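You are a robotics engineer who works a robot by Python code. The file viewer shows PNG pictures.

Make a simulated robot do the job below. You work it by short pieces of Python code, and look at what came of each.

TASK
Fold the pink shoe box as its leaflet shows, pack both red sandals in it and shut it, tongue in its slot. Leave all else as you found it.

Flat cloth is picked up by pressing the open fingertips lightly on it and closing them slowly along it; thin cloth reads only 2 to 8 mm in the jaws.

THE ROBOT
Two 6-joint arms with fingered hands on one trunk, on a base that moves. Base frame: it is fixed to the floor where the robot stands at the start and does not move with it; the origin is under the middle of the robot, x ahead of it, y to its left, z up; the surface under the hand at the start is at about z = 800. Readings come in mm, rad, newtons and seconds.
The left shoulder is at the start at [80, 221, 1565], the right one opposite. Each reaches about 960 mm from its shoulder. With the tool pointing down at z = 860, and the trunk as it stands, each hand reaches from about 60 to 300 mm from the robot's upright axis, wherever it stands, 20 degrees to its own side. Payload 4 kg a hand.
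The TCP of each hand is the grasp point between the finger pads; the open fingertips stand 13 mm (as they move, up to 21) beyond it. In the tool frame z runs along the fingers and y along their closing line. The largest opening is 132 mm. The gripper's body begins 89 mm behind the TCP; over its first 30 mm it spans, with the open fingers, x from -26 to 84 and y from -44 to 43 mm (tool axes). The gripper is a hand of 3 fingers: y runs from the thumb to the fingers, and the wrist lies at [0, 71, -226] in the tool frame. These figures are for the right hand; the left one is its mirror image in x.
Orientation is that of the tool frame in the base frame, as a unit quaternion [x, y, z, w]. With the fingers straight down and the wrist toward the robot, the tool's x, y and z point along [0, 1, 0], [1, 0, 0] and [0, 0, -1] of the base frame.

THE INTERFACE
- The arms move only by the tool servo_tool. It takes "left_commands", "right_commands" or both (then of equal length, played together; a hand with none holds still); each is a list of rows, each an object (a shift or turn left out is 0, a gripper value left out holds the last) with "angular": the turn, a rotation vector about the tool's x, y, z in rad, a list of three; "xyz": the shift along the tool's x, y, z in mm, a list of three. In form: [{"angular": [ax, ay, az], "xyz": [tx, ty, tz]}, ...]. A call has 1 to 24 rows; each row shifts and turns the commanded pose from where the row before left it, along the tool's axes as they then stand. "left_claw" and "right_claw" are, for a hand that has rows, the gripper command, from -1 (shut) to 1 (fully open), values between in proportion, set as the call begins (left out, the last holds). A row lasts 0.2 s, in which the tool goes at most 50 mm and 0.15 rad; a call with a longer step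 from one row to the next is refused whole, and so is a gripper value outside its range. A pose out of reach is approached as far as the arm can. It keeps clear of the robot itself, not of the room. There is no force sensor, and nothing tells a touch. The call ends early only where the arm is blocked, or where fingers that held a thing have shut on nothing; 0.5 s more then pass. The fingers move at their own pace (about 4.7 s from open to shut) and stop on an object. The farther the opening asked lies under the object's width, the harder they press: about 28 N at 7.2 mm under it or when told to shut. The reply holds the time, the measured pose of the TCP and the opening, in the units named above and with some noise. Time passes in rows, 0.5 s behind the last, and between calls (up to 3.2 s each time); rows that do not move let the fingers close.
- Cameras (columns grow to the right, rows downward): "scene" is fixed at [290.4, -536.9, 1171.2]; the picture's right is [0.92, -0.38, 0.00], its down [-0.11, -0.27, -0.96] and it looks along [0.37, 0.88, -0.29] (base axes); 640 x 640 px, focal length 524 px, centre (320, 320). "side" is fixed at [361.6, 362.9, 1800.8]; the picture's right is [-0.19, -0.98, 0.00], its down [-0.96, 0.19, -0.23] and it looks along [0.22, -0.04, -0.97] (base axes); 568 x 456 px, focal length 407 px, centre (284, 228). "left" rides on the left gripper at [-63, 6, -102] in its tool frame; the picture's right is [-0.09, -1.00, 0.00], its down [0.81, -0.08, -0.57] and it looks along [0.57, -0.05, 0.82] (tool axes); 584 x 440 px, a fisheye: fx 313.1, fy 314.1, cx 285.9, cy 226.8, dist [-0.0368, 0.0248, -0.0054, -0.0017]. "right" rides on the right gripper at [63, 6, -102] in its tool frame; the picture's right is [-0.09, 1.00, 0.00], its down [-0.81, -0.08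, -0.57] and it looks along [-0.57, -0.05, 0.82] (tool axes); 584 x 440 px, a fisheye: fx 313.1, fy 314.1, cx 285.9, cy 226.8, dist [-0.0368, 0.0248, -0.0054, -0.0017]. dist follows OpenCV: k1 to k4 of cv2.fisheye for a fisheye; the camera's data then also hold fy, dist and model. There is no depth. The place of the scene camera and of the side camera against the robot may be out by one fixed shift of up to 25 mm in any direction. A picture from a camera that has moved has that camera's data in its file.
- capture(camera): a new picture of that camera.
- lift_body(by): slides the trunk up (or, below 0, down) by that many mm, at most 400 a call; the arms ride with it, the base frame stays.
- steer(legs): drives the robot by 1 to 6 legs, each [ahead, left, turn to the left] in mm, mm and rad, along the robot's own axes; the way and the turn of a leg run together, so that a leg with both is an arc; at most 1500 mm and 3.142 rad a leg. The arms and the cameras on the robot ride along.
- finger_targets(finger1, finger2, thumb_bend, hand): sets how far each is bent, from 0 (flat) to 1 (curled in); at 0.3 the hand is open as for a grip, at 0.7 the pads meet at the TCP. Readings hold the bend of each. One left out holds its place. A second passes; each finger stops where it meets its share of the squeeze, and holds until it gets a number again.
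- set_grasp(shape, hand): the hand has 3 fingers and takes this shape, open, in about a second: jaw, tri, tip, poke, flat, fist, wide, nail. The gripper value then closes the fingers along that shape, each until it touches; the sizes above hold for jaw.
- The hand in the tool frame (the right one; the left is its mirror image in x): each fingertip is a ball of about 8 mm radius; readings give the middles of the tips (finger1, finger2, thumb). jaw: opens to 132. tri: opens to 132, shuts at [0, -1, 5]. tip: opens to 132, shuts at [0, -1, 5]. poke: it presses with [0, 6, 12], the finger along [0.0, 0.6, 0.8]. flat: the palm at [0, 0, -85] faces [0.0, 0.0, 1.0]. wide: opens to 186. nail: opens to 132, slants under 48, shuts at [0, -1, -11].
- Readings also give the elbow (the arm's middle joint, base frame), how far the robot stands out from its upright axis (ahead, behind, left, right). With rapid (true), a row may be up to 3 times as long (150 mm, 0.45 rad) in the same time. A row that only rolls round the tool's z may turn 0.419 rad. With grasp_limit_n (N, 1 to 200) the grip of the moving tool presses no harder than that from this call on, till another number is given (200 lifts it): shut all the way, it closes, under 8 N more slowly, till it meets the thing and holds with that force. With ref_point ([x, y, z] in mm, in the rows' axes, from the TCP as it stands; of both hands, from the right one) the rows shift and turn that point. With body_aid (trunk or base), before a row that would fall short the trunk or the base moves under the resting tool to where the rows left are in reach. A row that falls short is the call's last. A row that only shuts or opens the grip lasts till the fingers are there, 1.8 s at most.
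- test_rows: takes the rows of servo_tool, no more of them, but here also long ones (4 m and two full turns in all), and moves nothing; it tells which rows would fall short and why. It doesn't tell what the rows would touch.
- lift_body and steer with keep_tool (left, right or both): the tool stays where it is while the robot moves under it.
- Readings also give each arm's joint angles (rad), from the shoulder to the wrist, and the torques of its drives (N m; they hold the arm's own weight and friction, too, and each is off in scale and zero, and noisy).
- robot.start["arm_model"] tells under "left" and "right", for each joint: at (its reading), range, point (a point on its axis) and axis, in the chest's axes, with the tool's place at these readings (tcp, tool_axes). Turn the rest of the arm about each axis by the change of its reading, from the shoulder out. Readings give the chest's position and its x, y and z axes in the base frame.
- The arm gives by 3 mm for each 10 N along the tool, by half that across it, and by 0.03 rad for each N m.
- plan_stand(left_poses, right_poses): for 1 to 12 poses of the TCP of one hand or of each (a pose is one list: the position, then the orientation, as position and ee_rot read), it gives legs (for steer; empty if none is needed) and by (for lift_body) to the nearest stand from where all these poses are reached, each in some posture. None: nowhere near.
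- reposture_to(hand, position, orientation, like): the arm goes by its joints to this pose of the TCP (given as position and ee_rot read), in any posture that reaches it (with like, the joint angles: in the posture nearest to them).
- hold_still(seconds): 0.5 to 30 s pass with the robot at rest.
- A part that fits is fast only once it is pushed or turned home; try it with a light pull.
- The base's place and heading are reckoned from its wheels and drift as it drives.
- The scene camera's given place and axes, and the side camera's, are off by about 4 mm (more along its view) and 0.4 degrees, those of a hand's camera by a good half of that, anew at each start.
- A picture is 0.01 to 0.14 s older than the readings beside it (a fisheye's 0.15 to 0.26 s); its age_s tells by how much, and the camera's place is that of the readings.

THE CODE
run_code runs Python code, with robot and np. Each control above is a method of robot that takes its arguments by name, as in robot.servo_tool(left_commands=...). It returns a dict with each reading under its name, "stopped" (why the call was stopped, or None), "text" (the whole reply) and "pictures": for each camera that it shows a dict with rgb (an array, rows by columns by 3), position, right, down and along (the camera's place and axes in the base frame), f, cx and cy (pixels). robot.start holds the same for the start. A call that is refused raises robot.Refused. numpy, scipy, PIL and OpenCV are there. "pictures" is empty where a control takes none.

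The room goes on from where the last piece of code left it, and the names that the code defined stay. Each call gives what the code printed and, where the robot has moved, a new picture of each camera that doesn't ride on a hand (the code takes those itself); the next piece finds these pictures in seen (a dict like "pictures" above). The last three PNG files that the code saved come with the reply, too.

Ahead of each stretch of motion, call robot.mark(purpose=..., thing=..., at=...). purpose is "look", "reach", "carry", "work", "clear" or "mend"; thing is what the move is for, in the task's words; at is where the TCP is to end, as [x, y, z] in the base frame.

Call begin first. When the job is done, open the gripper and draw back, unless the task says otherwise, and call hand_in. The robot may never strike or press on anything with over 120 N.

Request:
begin()

```text
The code runs in /workdir/runs/start0.
time: 0.0
left_position: [407.0, 544.0, 931.4]
left_ee_rot: [0.707, 0.707, -0.001, 0.0]
left_grip_width: 132.0
left_shape: jaw
left_bend: [0.3, 0.3, 0.3]
left_fingertips: [[-11.7, 74.7, 5.0], [12.1, 75.0, 4.8], [-0.5, -75.0, 4.3]]
left_joint angles: [0.682, 0.377, 0.0, 1.098, -0.463, -2.005, -0.764]
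left_joint torques: [-0.22, 12.6, 1.23, 5.56, -0.36, -0.35, -0.04]
left_elbow: [213.5, 330.6, 1231.4]
right_position: [577.2, 69.9, 1017.5]
right_ee_rot: [0.707, 0.707, -0.002, 0.0]
right_grip_width: 131.7
right_shape: jaw
right_bend: [0.3, 0.3, 0.3]
right_fingertips: [[11.6, 73.3, 5.4], [-12.1, 73.6, 4.8], [0.1, -74.9, 4.1]]
right_joint angles: [-0.475, 0.831, 0.0, 0.574, 0.332, -2.021, 0.524]
right_joint torques: [-0.04, 20.1, -0.02, 6.25, 0.15, -0.67, -0.04]
right_elbow: [347.6, -83.2, 1341.1]
trunk travel left (down, up): [-818.0, 22.0]
robot x, y, heading: [0.3, -0.2, -0.0]
stands out: [713.0, 290.0, 600.0, 315.0]
chest position: [5.1, 2.1, 1566.2]
chest axes: [[1.0, 0.0, -0.0029], [0.0, 1.0, -0.0017], [0.0029, 0.0017, 1.0]]
at 0 s; pictures: scene, side
```

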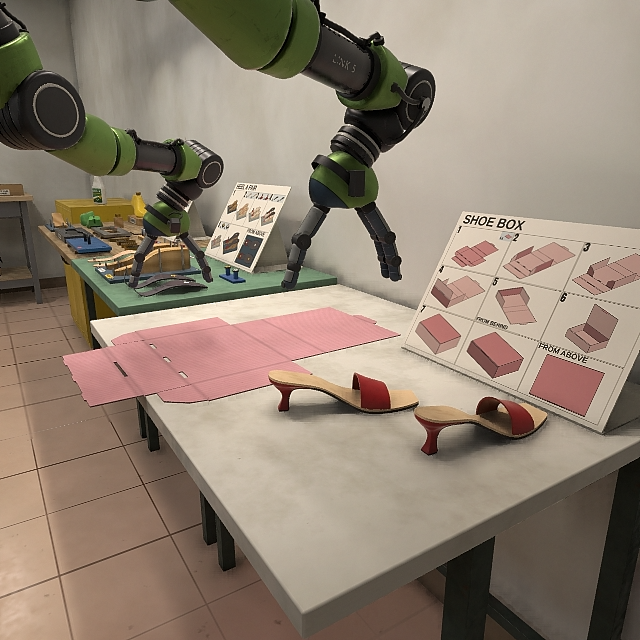

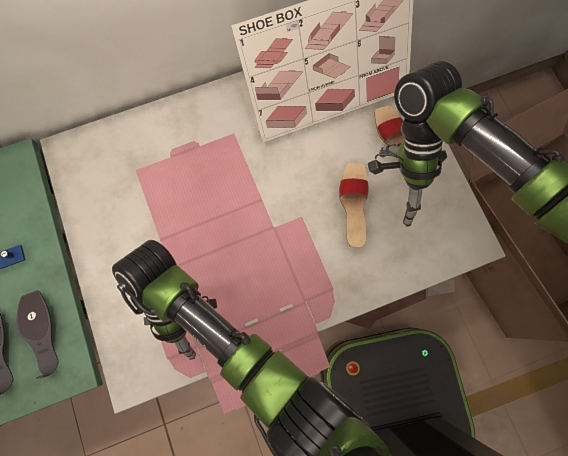

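```python
import numpy as np, cv2
from PIL import Image
print(robot.start.keys())
for k,v in robot.start.items():
    if k not in('pictures','text'): print(k,v)
P=robot.start['pictures']
for c in P: print(c,{k:v for k,v in P[c].items() if k!='rgb'})
def crop(img,box,s,name):
    im=Image.fromarray(img).crop(box); im=im.resize((int(im.width*s),int(im.height*s)),Image.LANCZOS); im.save(name)
crop(P['scene']['rgb'],(390,200,640,450),4.5,'a.png')
crop(P['side']['rgb'],(220,0,430,150),5.5,'b.png')
```

```text
dict_keys(['stopped', 'text', 'time', 'left_position', 'left_ee_rot', 'left_grip_width', 'left_shape', 'left_bend', 'left_fingertips', 'left_joint angles', 'left_joint torques', 'left_elbow', 'right_position', 'right_ee_rot', 'right_grip_width', 'right_shape', 'right_bend', 'right_fingertips', 'right_joint angles', 'right_joint torques', 'right_elbow', 'trunk travel left (down, up)', 'robot x, y, heading', 'stands out', 'chest position', 'chest axes', 'pictures', 'arm_model'])
stopped None
time 0.0
left_position [407.0, 544.0, 931.4]
left_ee_rot [0.707, 0.707, -0.001, 0.0]
left_grip_width 132.0
left_shape jaw
left_bend [0.3, 0.3, 0.3]
left_fingertips [[-11.7, 74.7, 5.0], [12.1, 75.0, 4.8], [-0.5, -75.0, 4.3]]
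left_joint angles [0.682, 0.377, 0.0, 1.098, -0.463, -2.005, -0.764]
left_joint torques [-0.22, 12.6, 1.23, 5.56, -0.36, -0.35, -0.04]
left_elbow [213.5, 330.6, 1231.4]
right_position [577.2, 69.9, 1017.5]
right_ee_rot [0.707, 0.707, -0.002, 0.0]
right_grip_width 131.7
right_shape jaw
right_bend [0.3, 0.3, 0.3]
right_fingertips [[11.6, 73.3, 5.4], [-12.1, 73.6, 4.8], [0.1, -74.9, 4.1]]
right_joint angles [-0.475, 0.831, 0.0, 0.574, 0.332, -2.021, 0.524]
right_joint torques [-0.04, 20.1, -0.02, 6.25, 0.15, -0.67, -0.04]
right_elbow [347.6, -83.2, 1341.1]
trunk travel left (down, up) [-818.0, 22.0]
robot x, y, heading [0.3, -0.2, -0.0]
stands out [713.0, 290.0, 600.0, 315.0]
chest position [5.1, 2.1, 1566.2]
chest axes [[1.0, 0.0, -0.0029], [0.0, 1.0, -0.0017], [0.0029, 0.0017, 1.0]]
arm_model {'left': {'at': [0.6826, 0.37629, 0.0, 1.09799, -0.46321, -2.00538, -0.76463], 'range': [[-1.8675, 1.8675], [-1.15192, 2.16421], [0.0, 0.0], [0.03491, 2.56563], [-2.86234, 2.86234], [-2.00713, 2.00713], [-3.00197, 3.00197]], 'point': [[75.1, 218.1, 104.3], [75.4, 218.2, 0.7], [107.8, 244.5, -103.8], [210.7, 328.0, -333.5], [292.5, 394.5, -381.5], [472.2, 540.6, -403.1], [427.5, 540.7, -457.0]], 'axis': [[-0.0029, -0.0017, 1.0], [0.6309, -0.7759, 0.0006], [0.0, 0.0, 0.0], [0.6309, -0.7759, 0.0006], [-0.7726, -0.6281, 0.0931], [0.5323, -0.7206, -0.4443], [0.6392, -0.002, 0.769]], 'slides': [False, False, False, False, False, False, False], 'tcp': [402.6, 541.1, -629.1], 'tool_axes': [[0.0001, 1.0, 0.0025], [1.0, -0.0001, 0.0047], [0.0047, 0.0025, -1.0]]}, 'right': {'at': [-0.47473, 0.83025, 0.0, 0.57352, 0.33214, -2.02074, 0.52412], 'range': [[-1.8675, 1.8675], [-1.15192, 2.16421], [0.0, 0.0], [0.03491, 2.56563], [-2.86234, 2.86234], [-2.00713, 2.00713], [-3.00197, 3.00197]], 'point':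 [[75.1, -223.6, 103.6], [75.4, -223.4, 0.0], [149.5, -185.3, -75.6], [345.0, -84.8, -224.0], [435.6, -38.3, -279.2], [639.7, 66.6, -317.1], [594.9, 66.8, -371.0]], 'axis': [[0.0029, 0.0017, -1.0], [0.4572, -0.8894, -0.0001], [0.0, 0.0, 0.0], [0.4572, -0.8894, -0.0001], [0.8775, 0.4511, -0.1629], [0.3849, -0.865, -0.3219], [-0.6393, 0.0016, -0.7689]], 'slides': [False, False, False, False, False, False, False], 'tcp': [570.0, 67.1, -543.1], 'tool_axes': [[-0.0001, 1.0, 0.0022], [1.0, 0.0001, 0.0045], [0.0045, 0.0022, -1.0]]}}
scene {'position': array([ 290.4, -536.9, 1171.2]), 'right': array([ 0.9236, -0.3833,  0.    ]), 'down': array([-0.1109, -0.2672, -0.9572]), 'along': array([ 0.3669,  0.8841, -0.2893]), 'f': 523.9, 'cx': 320.0, 'cy': 320.0, 'age_s': 0.082}
right {'position': array([ 582.7,  132.7, 1120.7]), 'right': array([ 0.9956, -0.0932, -0.    ]), 'down': array([-0.0762, -0.8139,  0.5759]), 'along': array([-0.0537, -0.5734, -0.8175]), 'f': 313.1, 'cx': 285.9, 'cy': 226.8, 'fy': 314.1, 'dist': array([-0.0368,  0.0248, -0.0054, -0.0017]), 'model': 'fisheye', 'age_s': 0.182}
left {'position': array([ 415.7,  481. , 1033.9]), 'right': array([-9.958e-01, -9.180e-02,  8.000e-04]), 'down': array([-0.0747,  0.8155,  0.574 ]), 'along': array([-0.0533,  0.5714, -0.8189]), 'f': 313.1, 'cx': 285.9, 'cy': 226.8, 'fy': 314.1, 'dist': array([-0.0368,  0.0248, -0.0054, -0.0017]), 'model': 'fisheye', 'age_s': 0.188}
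side {'position': array([ 361.6,  362.9, 1800.8]), 'right': array([-0.1943, -0.9809,  0.    ]), 'down': array([-0.9552,  0.1892, -0.2278]), 'along': array([ 0.2235, -0.0443, -0.9737]), 'f': 406.9, 'cx': 284.0, 'cy': 228.0, 'age_s': 0.111}
at 0 s; pictures: a.png, b.png
```

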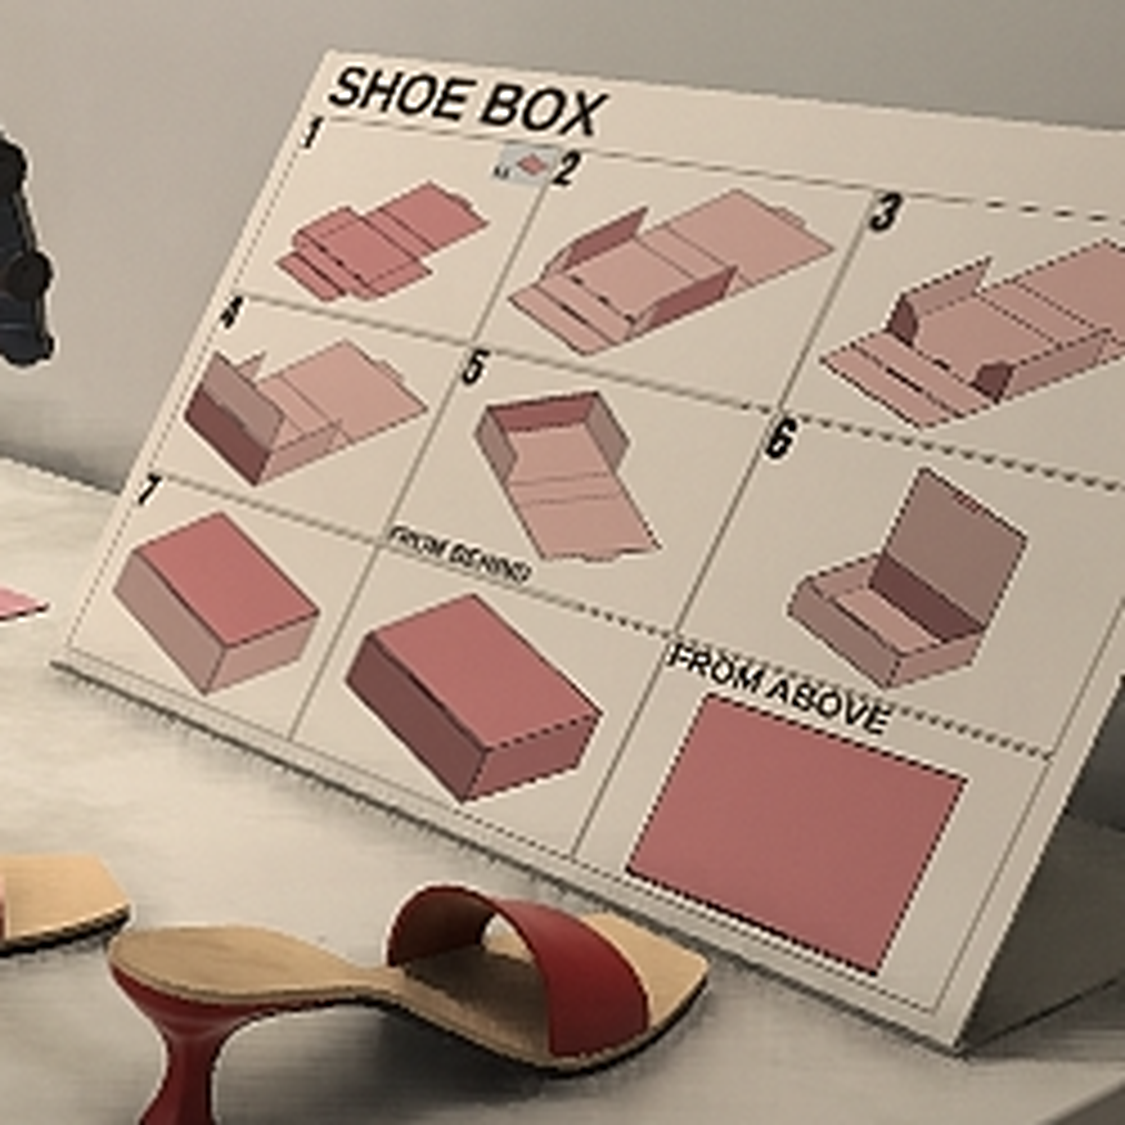

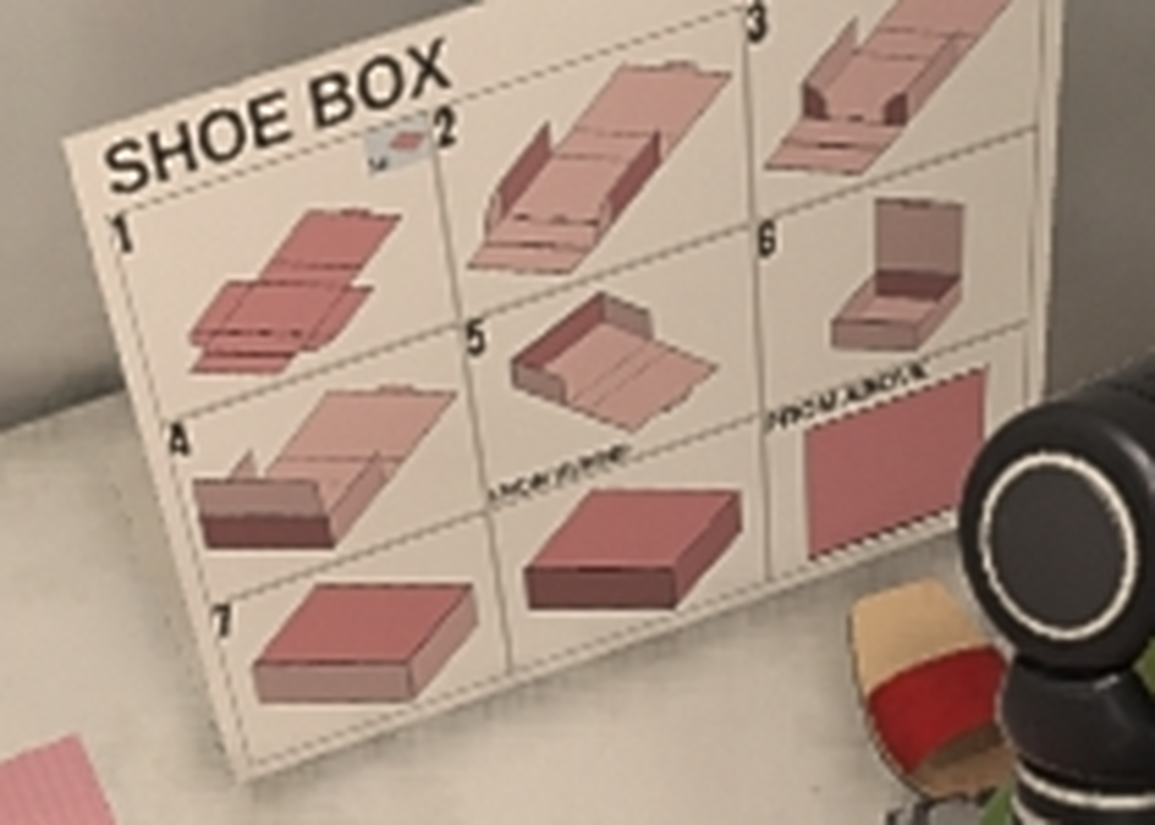

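```python
crop(P['scene']['rgb'],(50,280,420,430),4,'a.png')
crop(P['side']['rgb'],(110,120,360,430),4,'b.png')
Image.fromarray(np.hstack([P['left']['rgb'],P['right']['rgb']])).resize((1752,660),Image.LANCZOS).save('c.png')
```

```text
at 0 s; pictures: a.png, b.png, c.png
```

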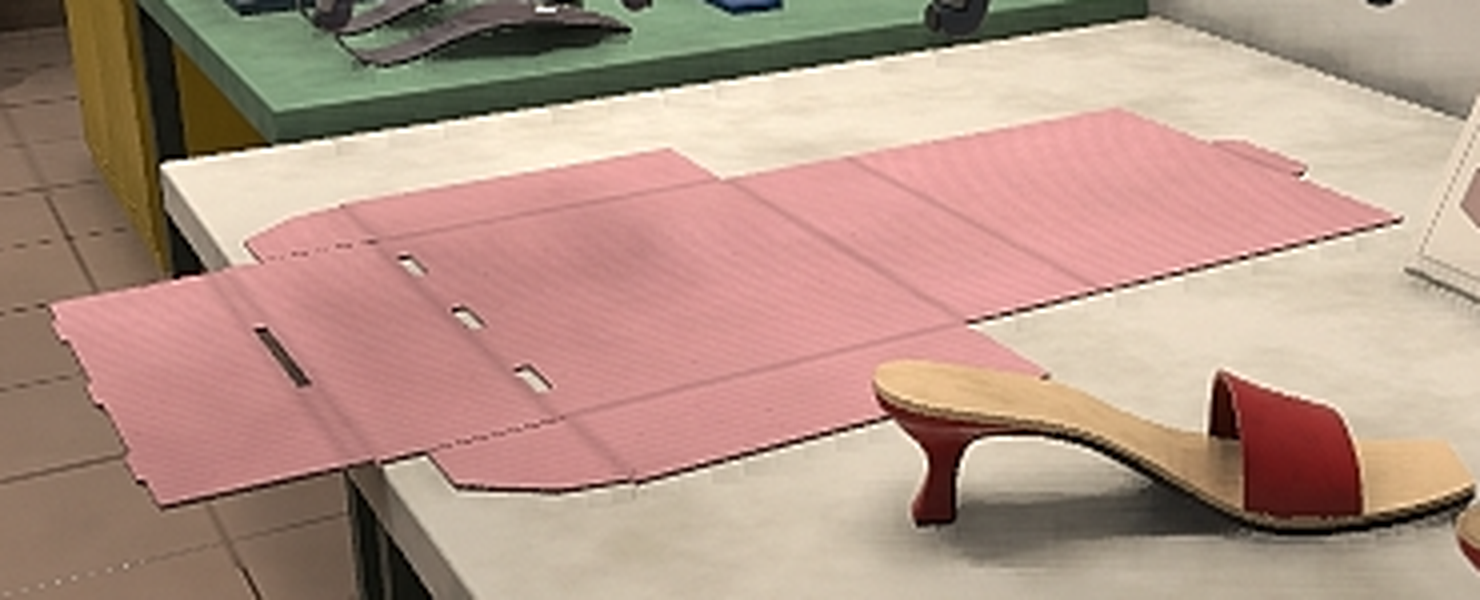

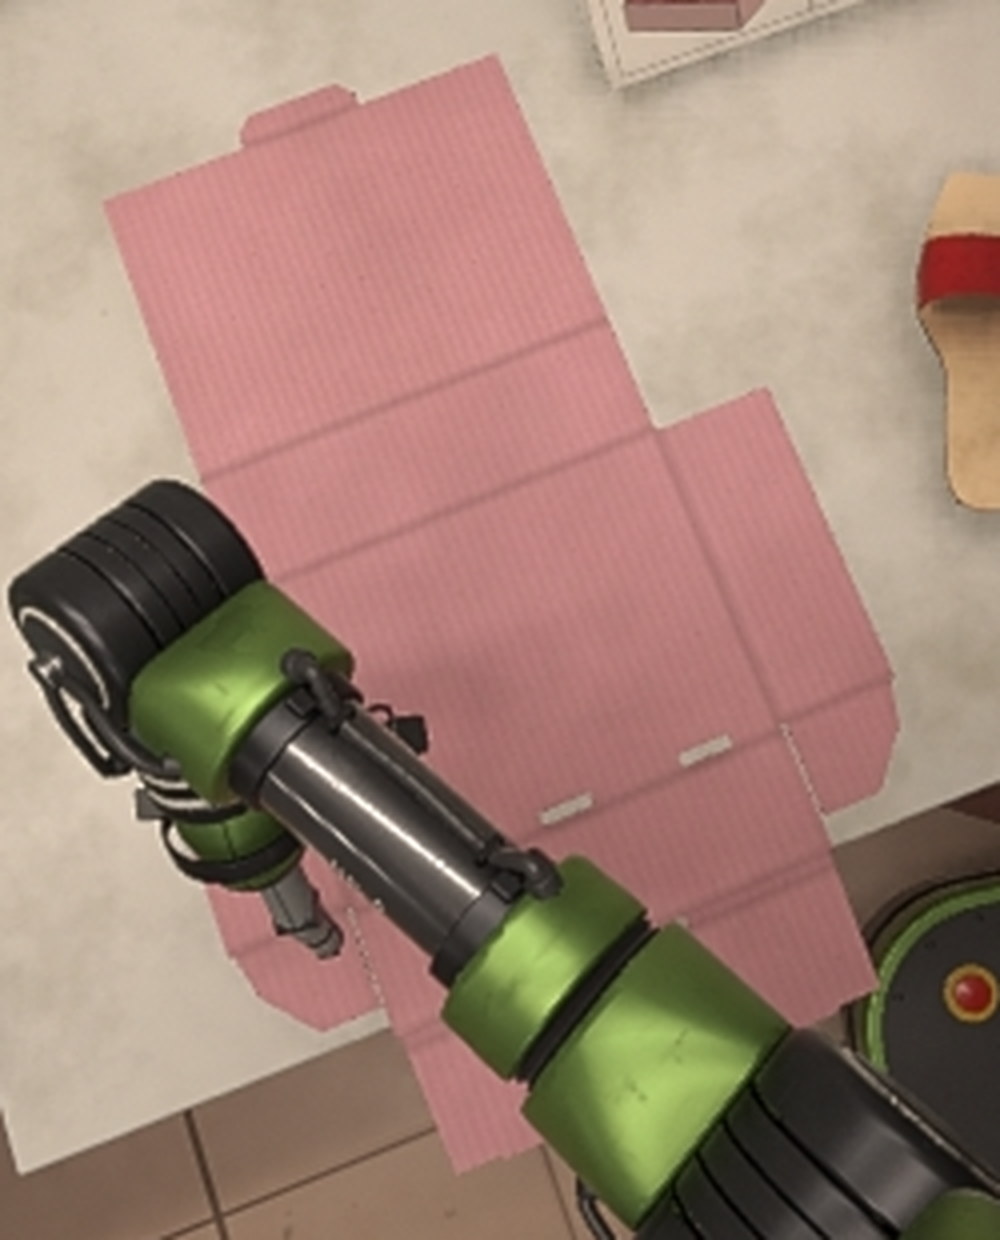

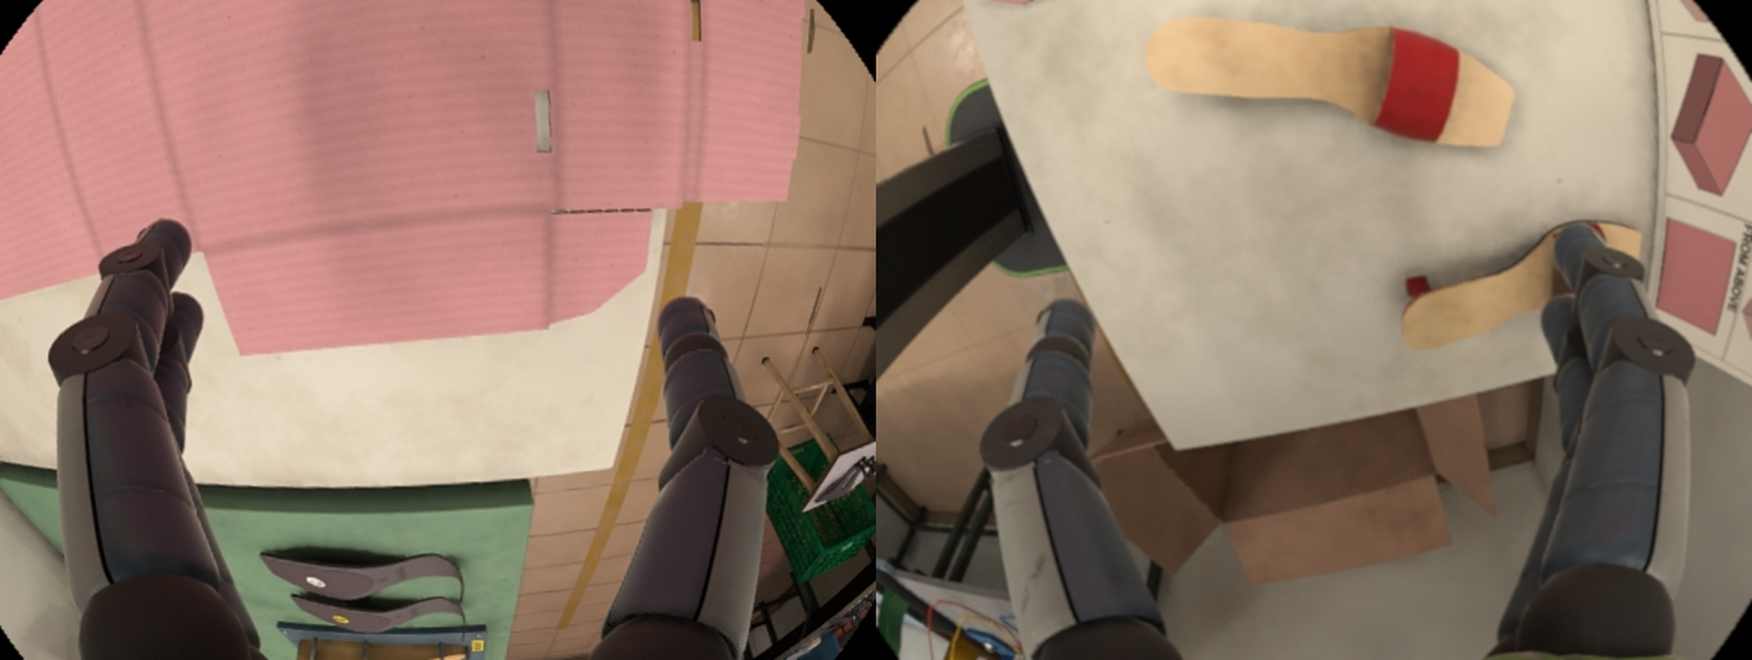

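```python
from scipy.spatial.transform import Rotation as Rot
from PIL import ImageDraw
def proj(c,X):
    X=np.asarray(X,float); d=X-c['position']
    x=d@c['right']; y=d@c['down']; z=d@c['along']
    if c.get('model')=='fisheye':
        r=np.hypot(x,y); th=np.arctan2(r,z); k=c['dist']
        td=th*(1+k[0]*th**2+k[1]*th**4+k[2]*th**6+k[3]*th**8)
        s=td/np.maximum(r,1e-9)
        u=c['cx']+c['f']*x*s; v=c['cy']+c['fy']*y*s
        u=np.where(th>1.45,-1e4,u)
    else:
        u=c['cx']+c['f']*x/z; v=c['cy']+c['f']*y/z
    return np.stack([u,v],-1)
def ray(c,uv):
    u,v=uv
    if c.get('model')=='fisheye':
        a=(u-c['cx'])/c['f']; b=(v-c['cy'])/c['fy']; td=np.hypot(a,b); k=c['dist']; th=td
        for _ in range(20):
            th=td/(1+k[0]*th**2+k[1]*th**4+k[2]*th**6+k[3]*th**8)
        d=np.array([a/td*np.sin(th),b/td*np.sin(th),np.cos(th)])
    else:
        d=np.array([(u-c['cx'])/c['f'],(v-c['cy'])/c['f'],1]); 
    d=d[0]*c['right']+d[1]*c['down']+d[2]*c['along']
    return d/np.linalg.norm(d)
def onz(c,uv,z):
    d=ray(c,uv); return c['position']+d*(z-c['position'][2])/d[2]
def tri(obs):
    A=np.zeros((3,3)); b=np.zeros(3)
    for c,uv in obs:
        d=ray(c,uv); M=np.eye(3)-np.outer(d,d); A+=M; b+=M@c['position']
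    X=np.linalg.solve(A,b)
    return X,[float(np.linalg.norm(np.cross(X-c['position'],ray(c,uv)))) for c,uv in obs]
def ortho(c,z,x0,x1,y0,y1,s=1.5,grid=50):
    # image up = +x, right = -y
    xs=np.arange(x1,x0,-1/s); ys=np.arange(y1,y0,-1/s)
    X,Y=np.meshgrid(xs,ys,indexing='ij')
    uv=proj(c,np.stack([X,Y,np.full_like(X,z)],-1)).astype(np.float32)
    im=cv2.remap(c['rgb'],uv[...,0]-0.0,uv[...,1]-0.0,cv2.INTER_CUBIC)
    im=Image.fromarray(im); d=ImageDraw.Draw(im)
    if grid:
      for x in range(int(np.ceil(x0/grid)*grid),int(x1),grid):
        d.text((2,(x1-x)*s-5),str(x),fill=(0,0,255))
        for y in range(int(np.ceil(y0/grid)*grid),int(y1),grid):
            px,py=(y1-y)*s,(x1-x)*s
            d.line([px-3,py,px+3,py],fill=(0,0,255)); d.line([px,py-3,px,py+3],fill=(0,0,255))
      for y in range(int(np.ceil(y0/grid)*grid),int(y1),grid):
        d.text(((y1-y)*s-8,2),str(y),fill=(0,0,255))
    return im
np.set_printoptions(precision=1,suppress=True)
sc=lambda u,v:(50+u/4,280+v/4); sd=lambda u,v:(110+u/4,120+v/4); lf=lambda u,v:(u/1.5,v/1.5)
pts={'lidL':[(P['scene'],sc(1120,108)),(P['side'],sd(104,204))],
'lidR':[(P['scene'],sc(1403,217)),(P['side'],sd(496,54))],
'RsideBack':[(P['scene'],sc(1049,375)),(P['side'],sd(767,388))],
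'Rbackcorner':[(P['scene'],sc(966,322)),(P['side'],sd(655,429))],
'Rfrontcorner':[(P['scene'],sc(562,415)),(P['side'],sd(783,725))],
'RinnerEnd':[(P['scene'],sc(162,505)),(P['side'],sd(877,988))],
'LinnerEnd':[(P['scene'],sc(51,303)),(P['side'],sd(458,1174)),(P['left'],lf(786,201))],
'Lfrontcorner':[(P['scene'],sc(380,240)),(P['side'],sd(350,908)),(P['left'],lf(553,212))],
'LsideBack':[(P['scene'],sc(670,148)),(P['left'],lf(241,355))],
'Lbackcorner':[(P['scene'],sc(722,180)),(P['left'],lf(203,252))],
'LsideFront':[(P['scene'],sc(343,204)),(P['side'],sd(232,959)),(P['left'],lf(549,328))],
'tableFL':[(P['scene'],sc(162,162)),(P['side'],sd(22,1172)),(P['left'],lf(612,468))],
'tableFR':[(P['scene'],(304,614)),(P['side'],(504,257)),(P['right'],lf(1177-876,449))],
}
for k,o in pts.items():
    X,r=tri(o); print(k,X,np.array(r),[onz(c,uv,802)[:2] for c,uv in o])
ortho(P['side'],802,50,1150,-400,800,1).save('a.png')
ortho(P['scene'],802,50,1150,-400,800,1).save('b.png')
ortho(P['left'],802,50,1150,-400,800,1).save('c.png')
```

```text
lidL [814.2 663.3 809.9] [2.3 2.3] [array([828.8, 691.3]), array([815.5, 666.2])]
lidR [867.4 397.2 810.7] [1.2 1.2] [array([883.1, 420.5]), array([870.6, 397.9])]
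RsideBack [609.  268.3 809.3] [0.6 0.6] [array([616.1, 284.7]), array([610.2, 267.7])]
Rbackcorner [596.3 342.5 809.9] [0.4 0.4] [array([603.5, 361.8]), array([597.8, 342.4])]
Rfrontcorner [401.5 301.8 811.6] [0.2 0.2] [array([404.2, 324.1]), array([402.1, 301.2])]
RinnerEnd [244.7 279.2 809.4] [0.4 0.4] [array([244.2, 295.9]), array([243.4, 278.6])]
LinnerEnd [195.1 523.3 814.2] [0.6 9.3 9.4] [array([192.3, 560.5]), array([191.5, 534.7]), array([185.7, 515.6])]
Lfrontcorner [347.7 561.1 813.8] [ 2.1  9.9 10.2] [array([351.8, 598.4]), array([347.6, 573.7]), array([342.6, 554.4])]
LsideBack [518.7 653.7 818.2] [3.5 3.5] [array([533.4, 712.7]), array([522.3, 665.8])]
Lbackcorner [534.2 586.3 815.9] [3.3 3.3] [array([547.8, 634.7]), array([537.7, 592.4])]
LsideFront [333.3 633.7 811.2] [ 3.9  9.1 10.8] [array([337.8, 672.2]), array([332.6, 645.7]), array([328.8, 627.2])]
tableFL [240.4 767.7 807.2] [ 5.   7.8 11.5] [array([242.3, 801.1]), array([240.8, 778.2]), array([237.1, 757.7])]
tableFR [ 414.5 -206.6  805.2] [1.6 4.9 6.1] [array([ 413.9, -203.7]), array([ 412.4, -203.3]), array([ 415. , -217.1])]
at 0 s; pictures: a.png, b.png, c.png
```

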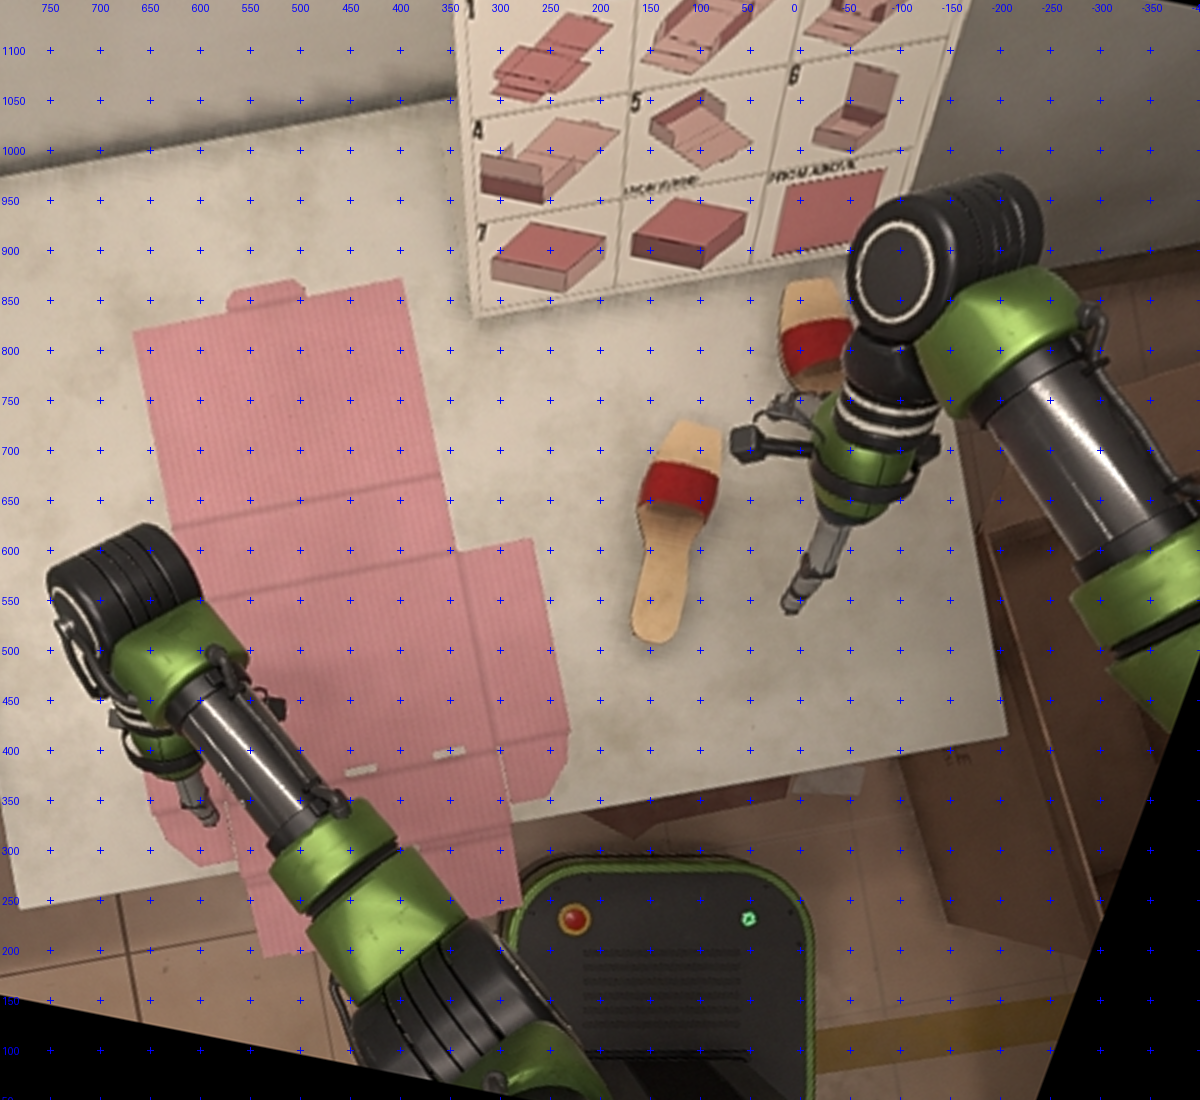

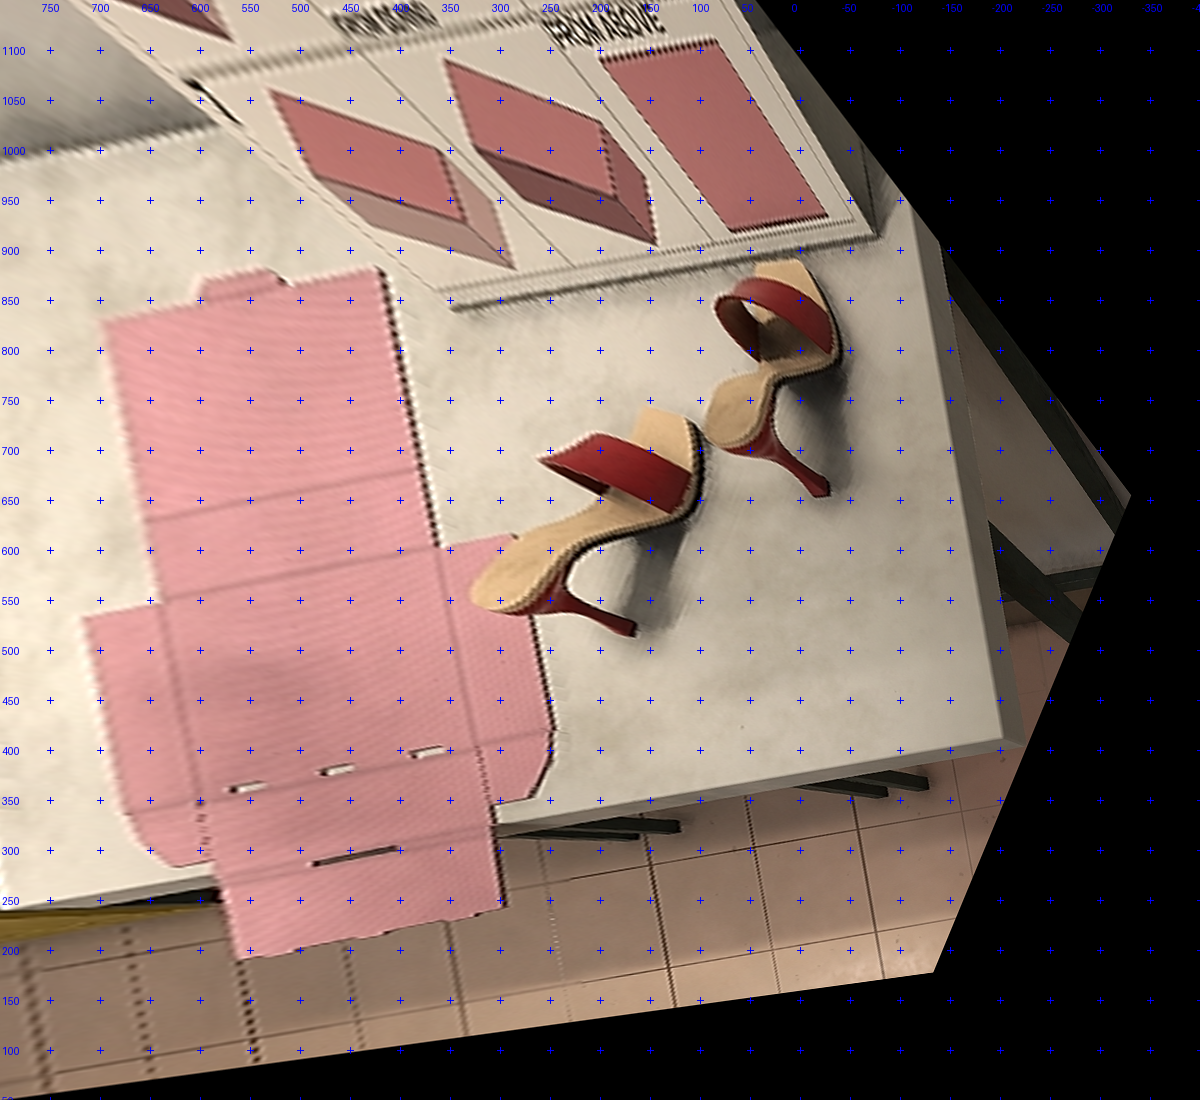

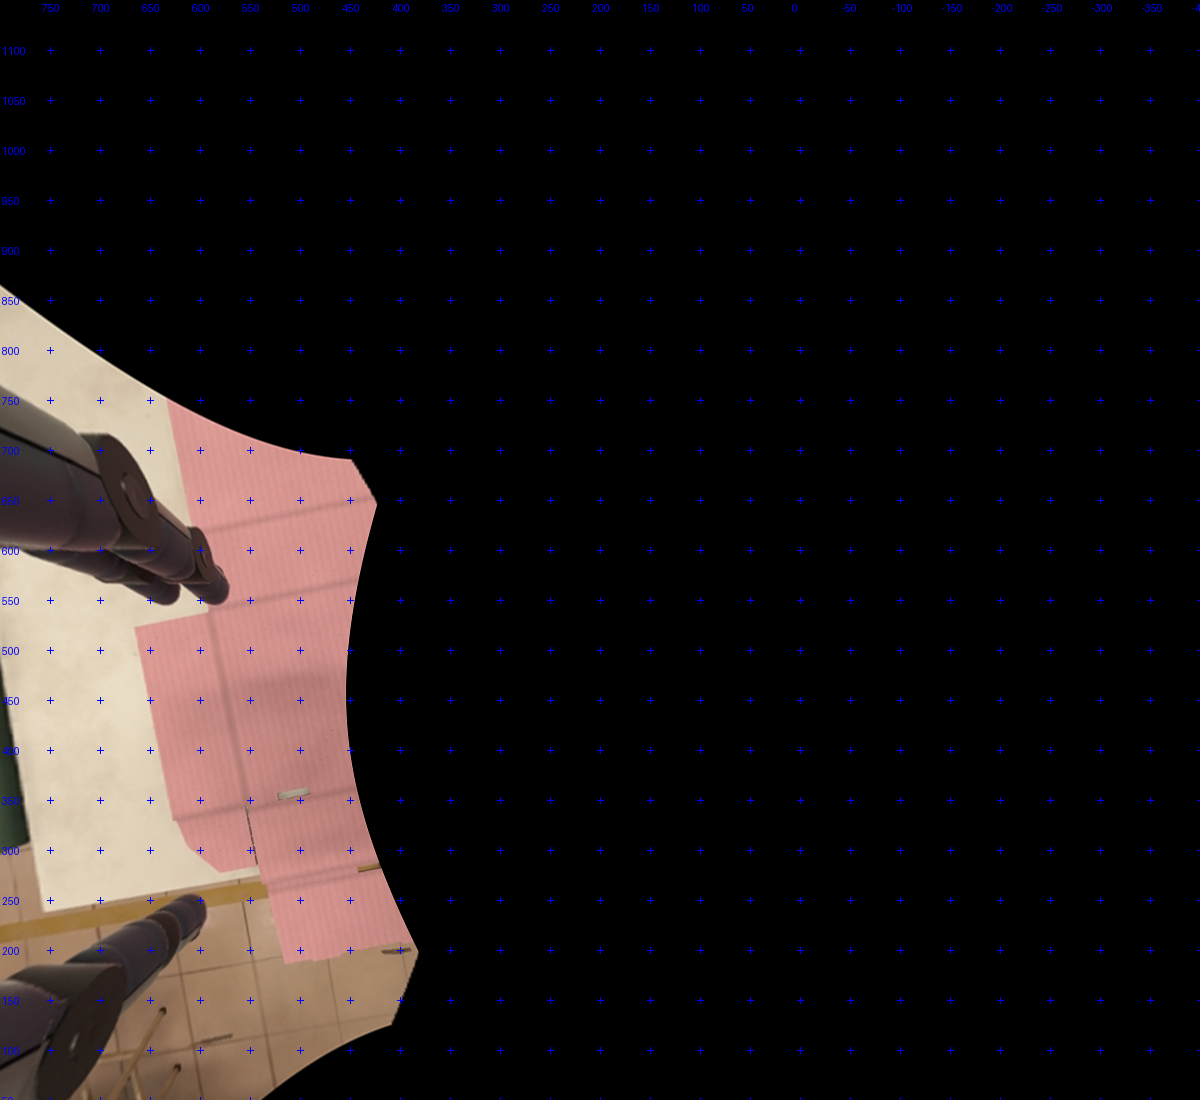

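```python
def cap(name,n=1):
    cs=[robot.capture(camera=name) for _ in range(n)]
    c=dict(cs[-1]['pictures'][name]); c['rgb']=np.mean([x['pictures'][name]['rgb'].astype(float) for x in cs],0).round().astype(np.uint8)
    global last; last=cs[-1]
    return c
S0=cap('scene',4); D0=cap('side',4); L0=cap('left',3); R0=cap('right',3)
print(last['text'])
def zoom(c,box,s,name=None,pts=None,lines=None):
    im=Image.fromarray(c['rgb']).crop(box); im=im.resize((int(im.width*s),int(im.height*s)),Image.BICUBIC)
    d=ImageDraw.Draw(im)
    f=lambda X:((proj(c,X)+0.5-np.array(box[:2]))*s)
    for X in (pts if pts is not None else []):
        u,v=f(X); d.ellipse([u-3,v-3,u+3,v+3],outline=(0,255,255))
    for L in (lines if lines is not None else []):
        L=np.array(L,float); Q=np.concatenate([np.linspace(L[i],L[i+1],12) for i in range(len(L)-1)]); q=f(Q)
        for i in range(len(q)-1):
            if abs(q[i]).max()<5000 and abs(q[i+1]).max()<5000: d.line([*q[i],*q[i+1]],fill=(0,90,255))
    if name: im.save(name)
    return im
def pose(r,h): return np.array(r[h+'_position'],float),Rot.from_quat(r[h+'_ee_rot']).as_matrix()
def tips(r,h):
    p,R=pose(r,h); return p+np.array(r[h+'_fingertips'])@R.T
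zoom(S0,(260,40,450,300),4.5,'a.png',tips(robot.start,'right'))
zoom(S0,(110,130,240,300),6,'b.png',tips(robot.start,'left'))
zoom(L0,(0,0,584,440),2.5,'c.png',tips(robot.start,'left'))
```

```text
taken
at 0 s; pictures: a.png, b.png, c.png
```

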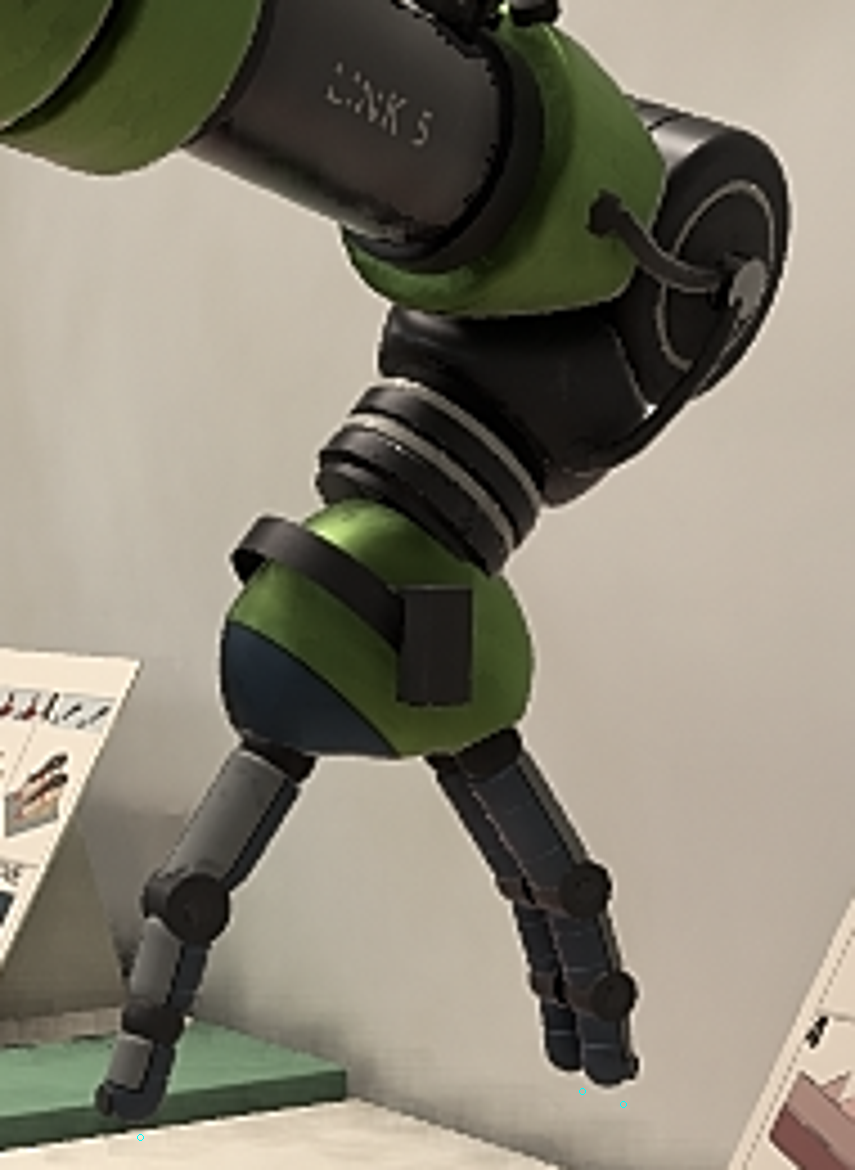

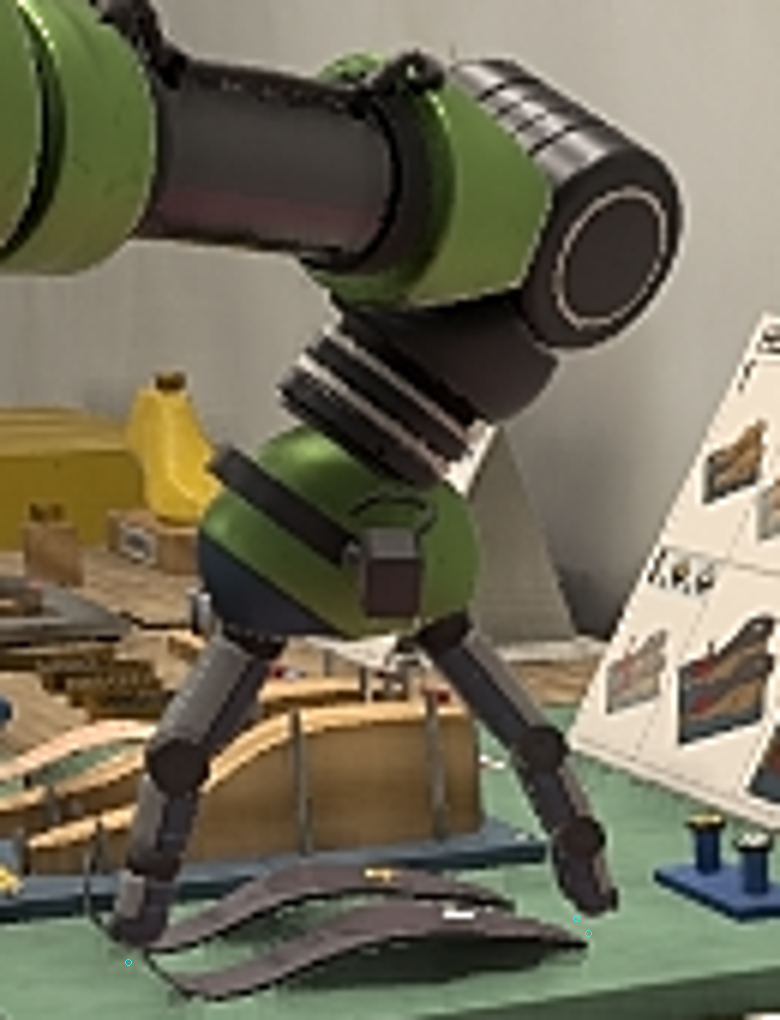

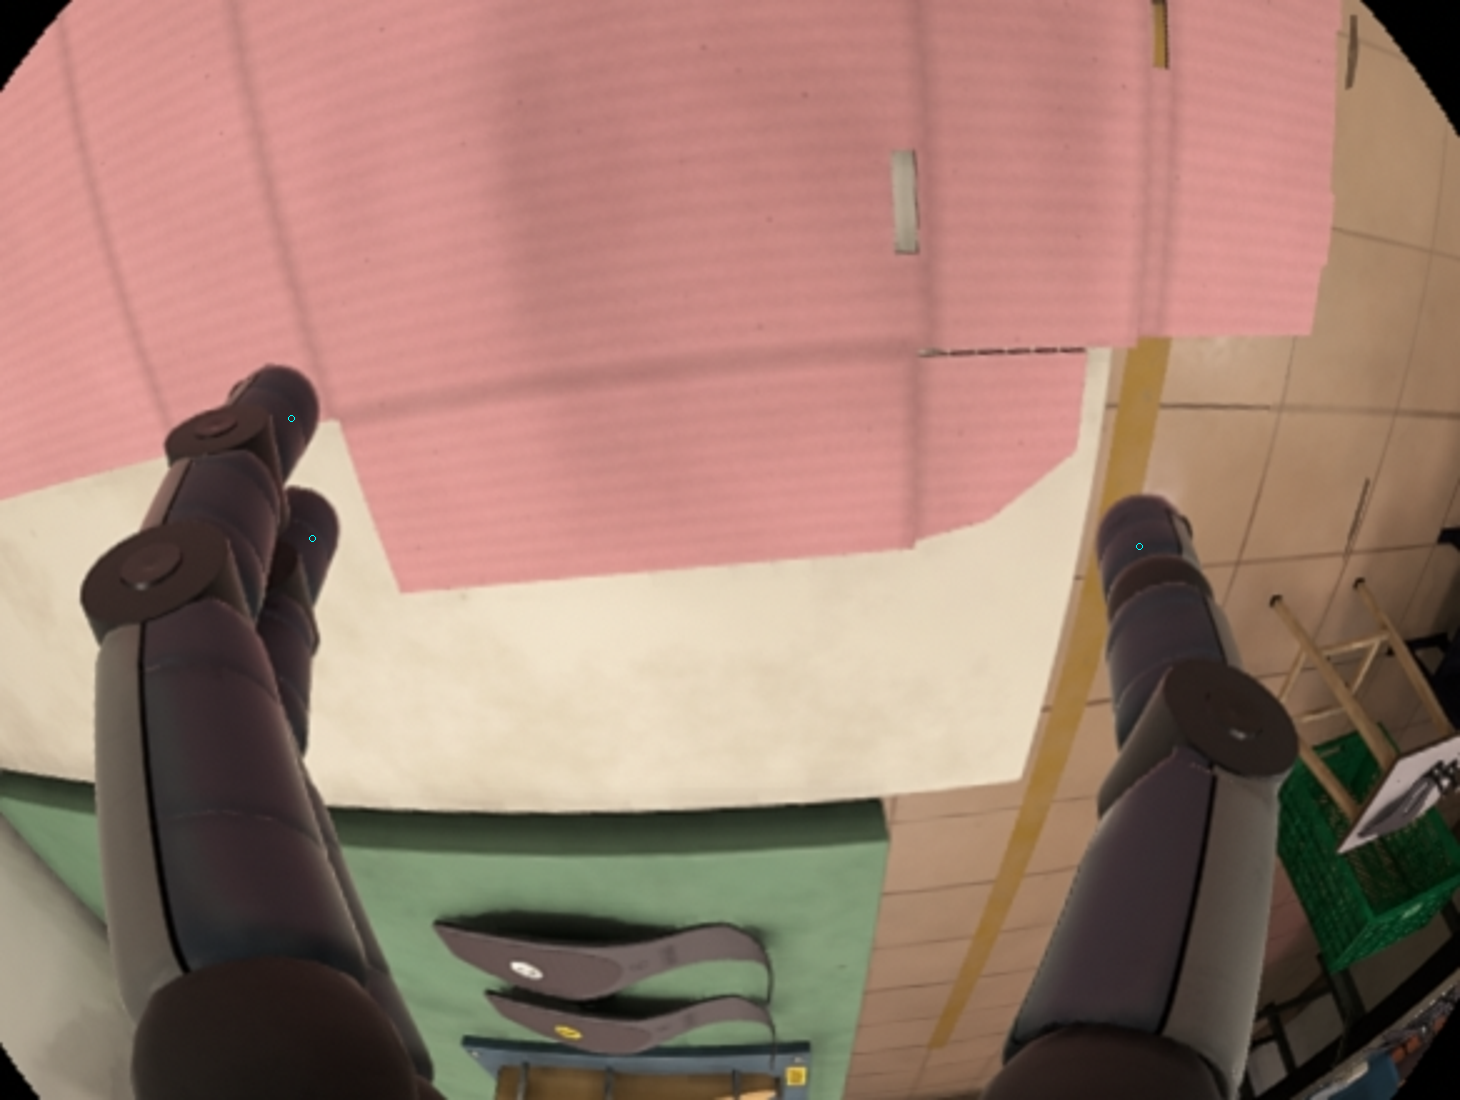

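```python
a=zoom(D0,(360,120,460,240),8,None,tips(robot.start,'right')); b=zoom(D0,(130,270,230,390),8,None,tips(robot.start,'left'))
Image.fromarray(np.hstack([np.array(a),np.array(b)])).save('a.png')
zoom(R0,(0,0,584,440),2.5,'b.png',tips(robot.start,'right'))
zoom(S0,(255,350,565,470),5,'c.png')
```

```text
at 0 s; pictures: a.png, b.png, c.png
```

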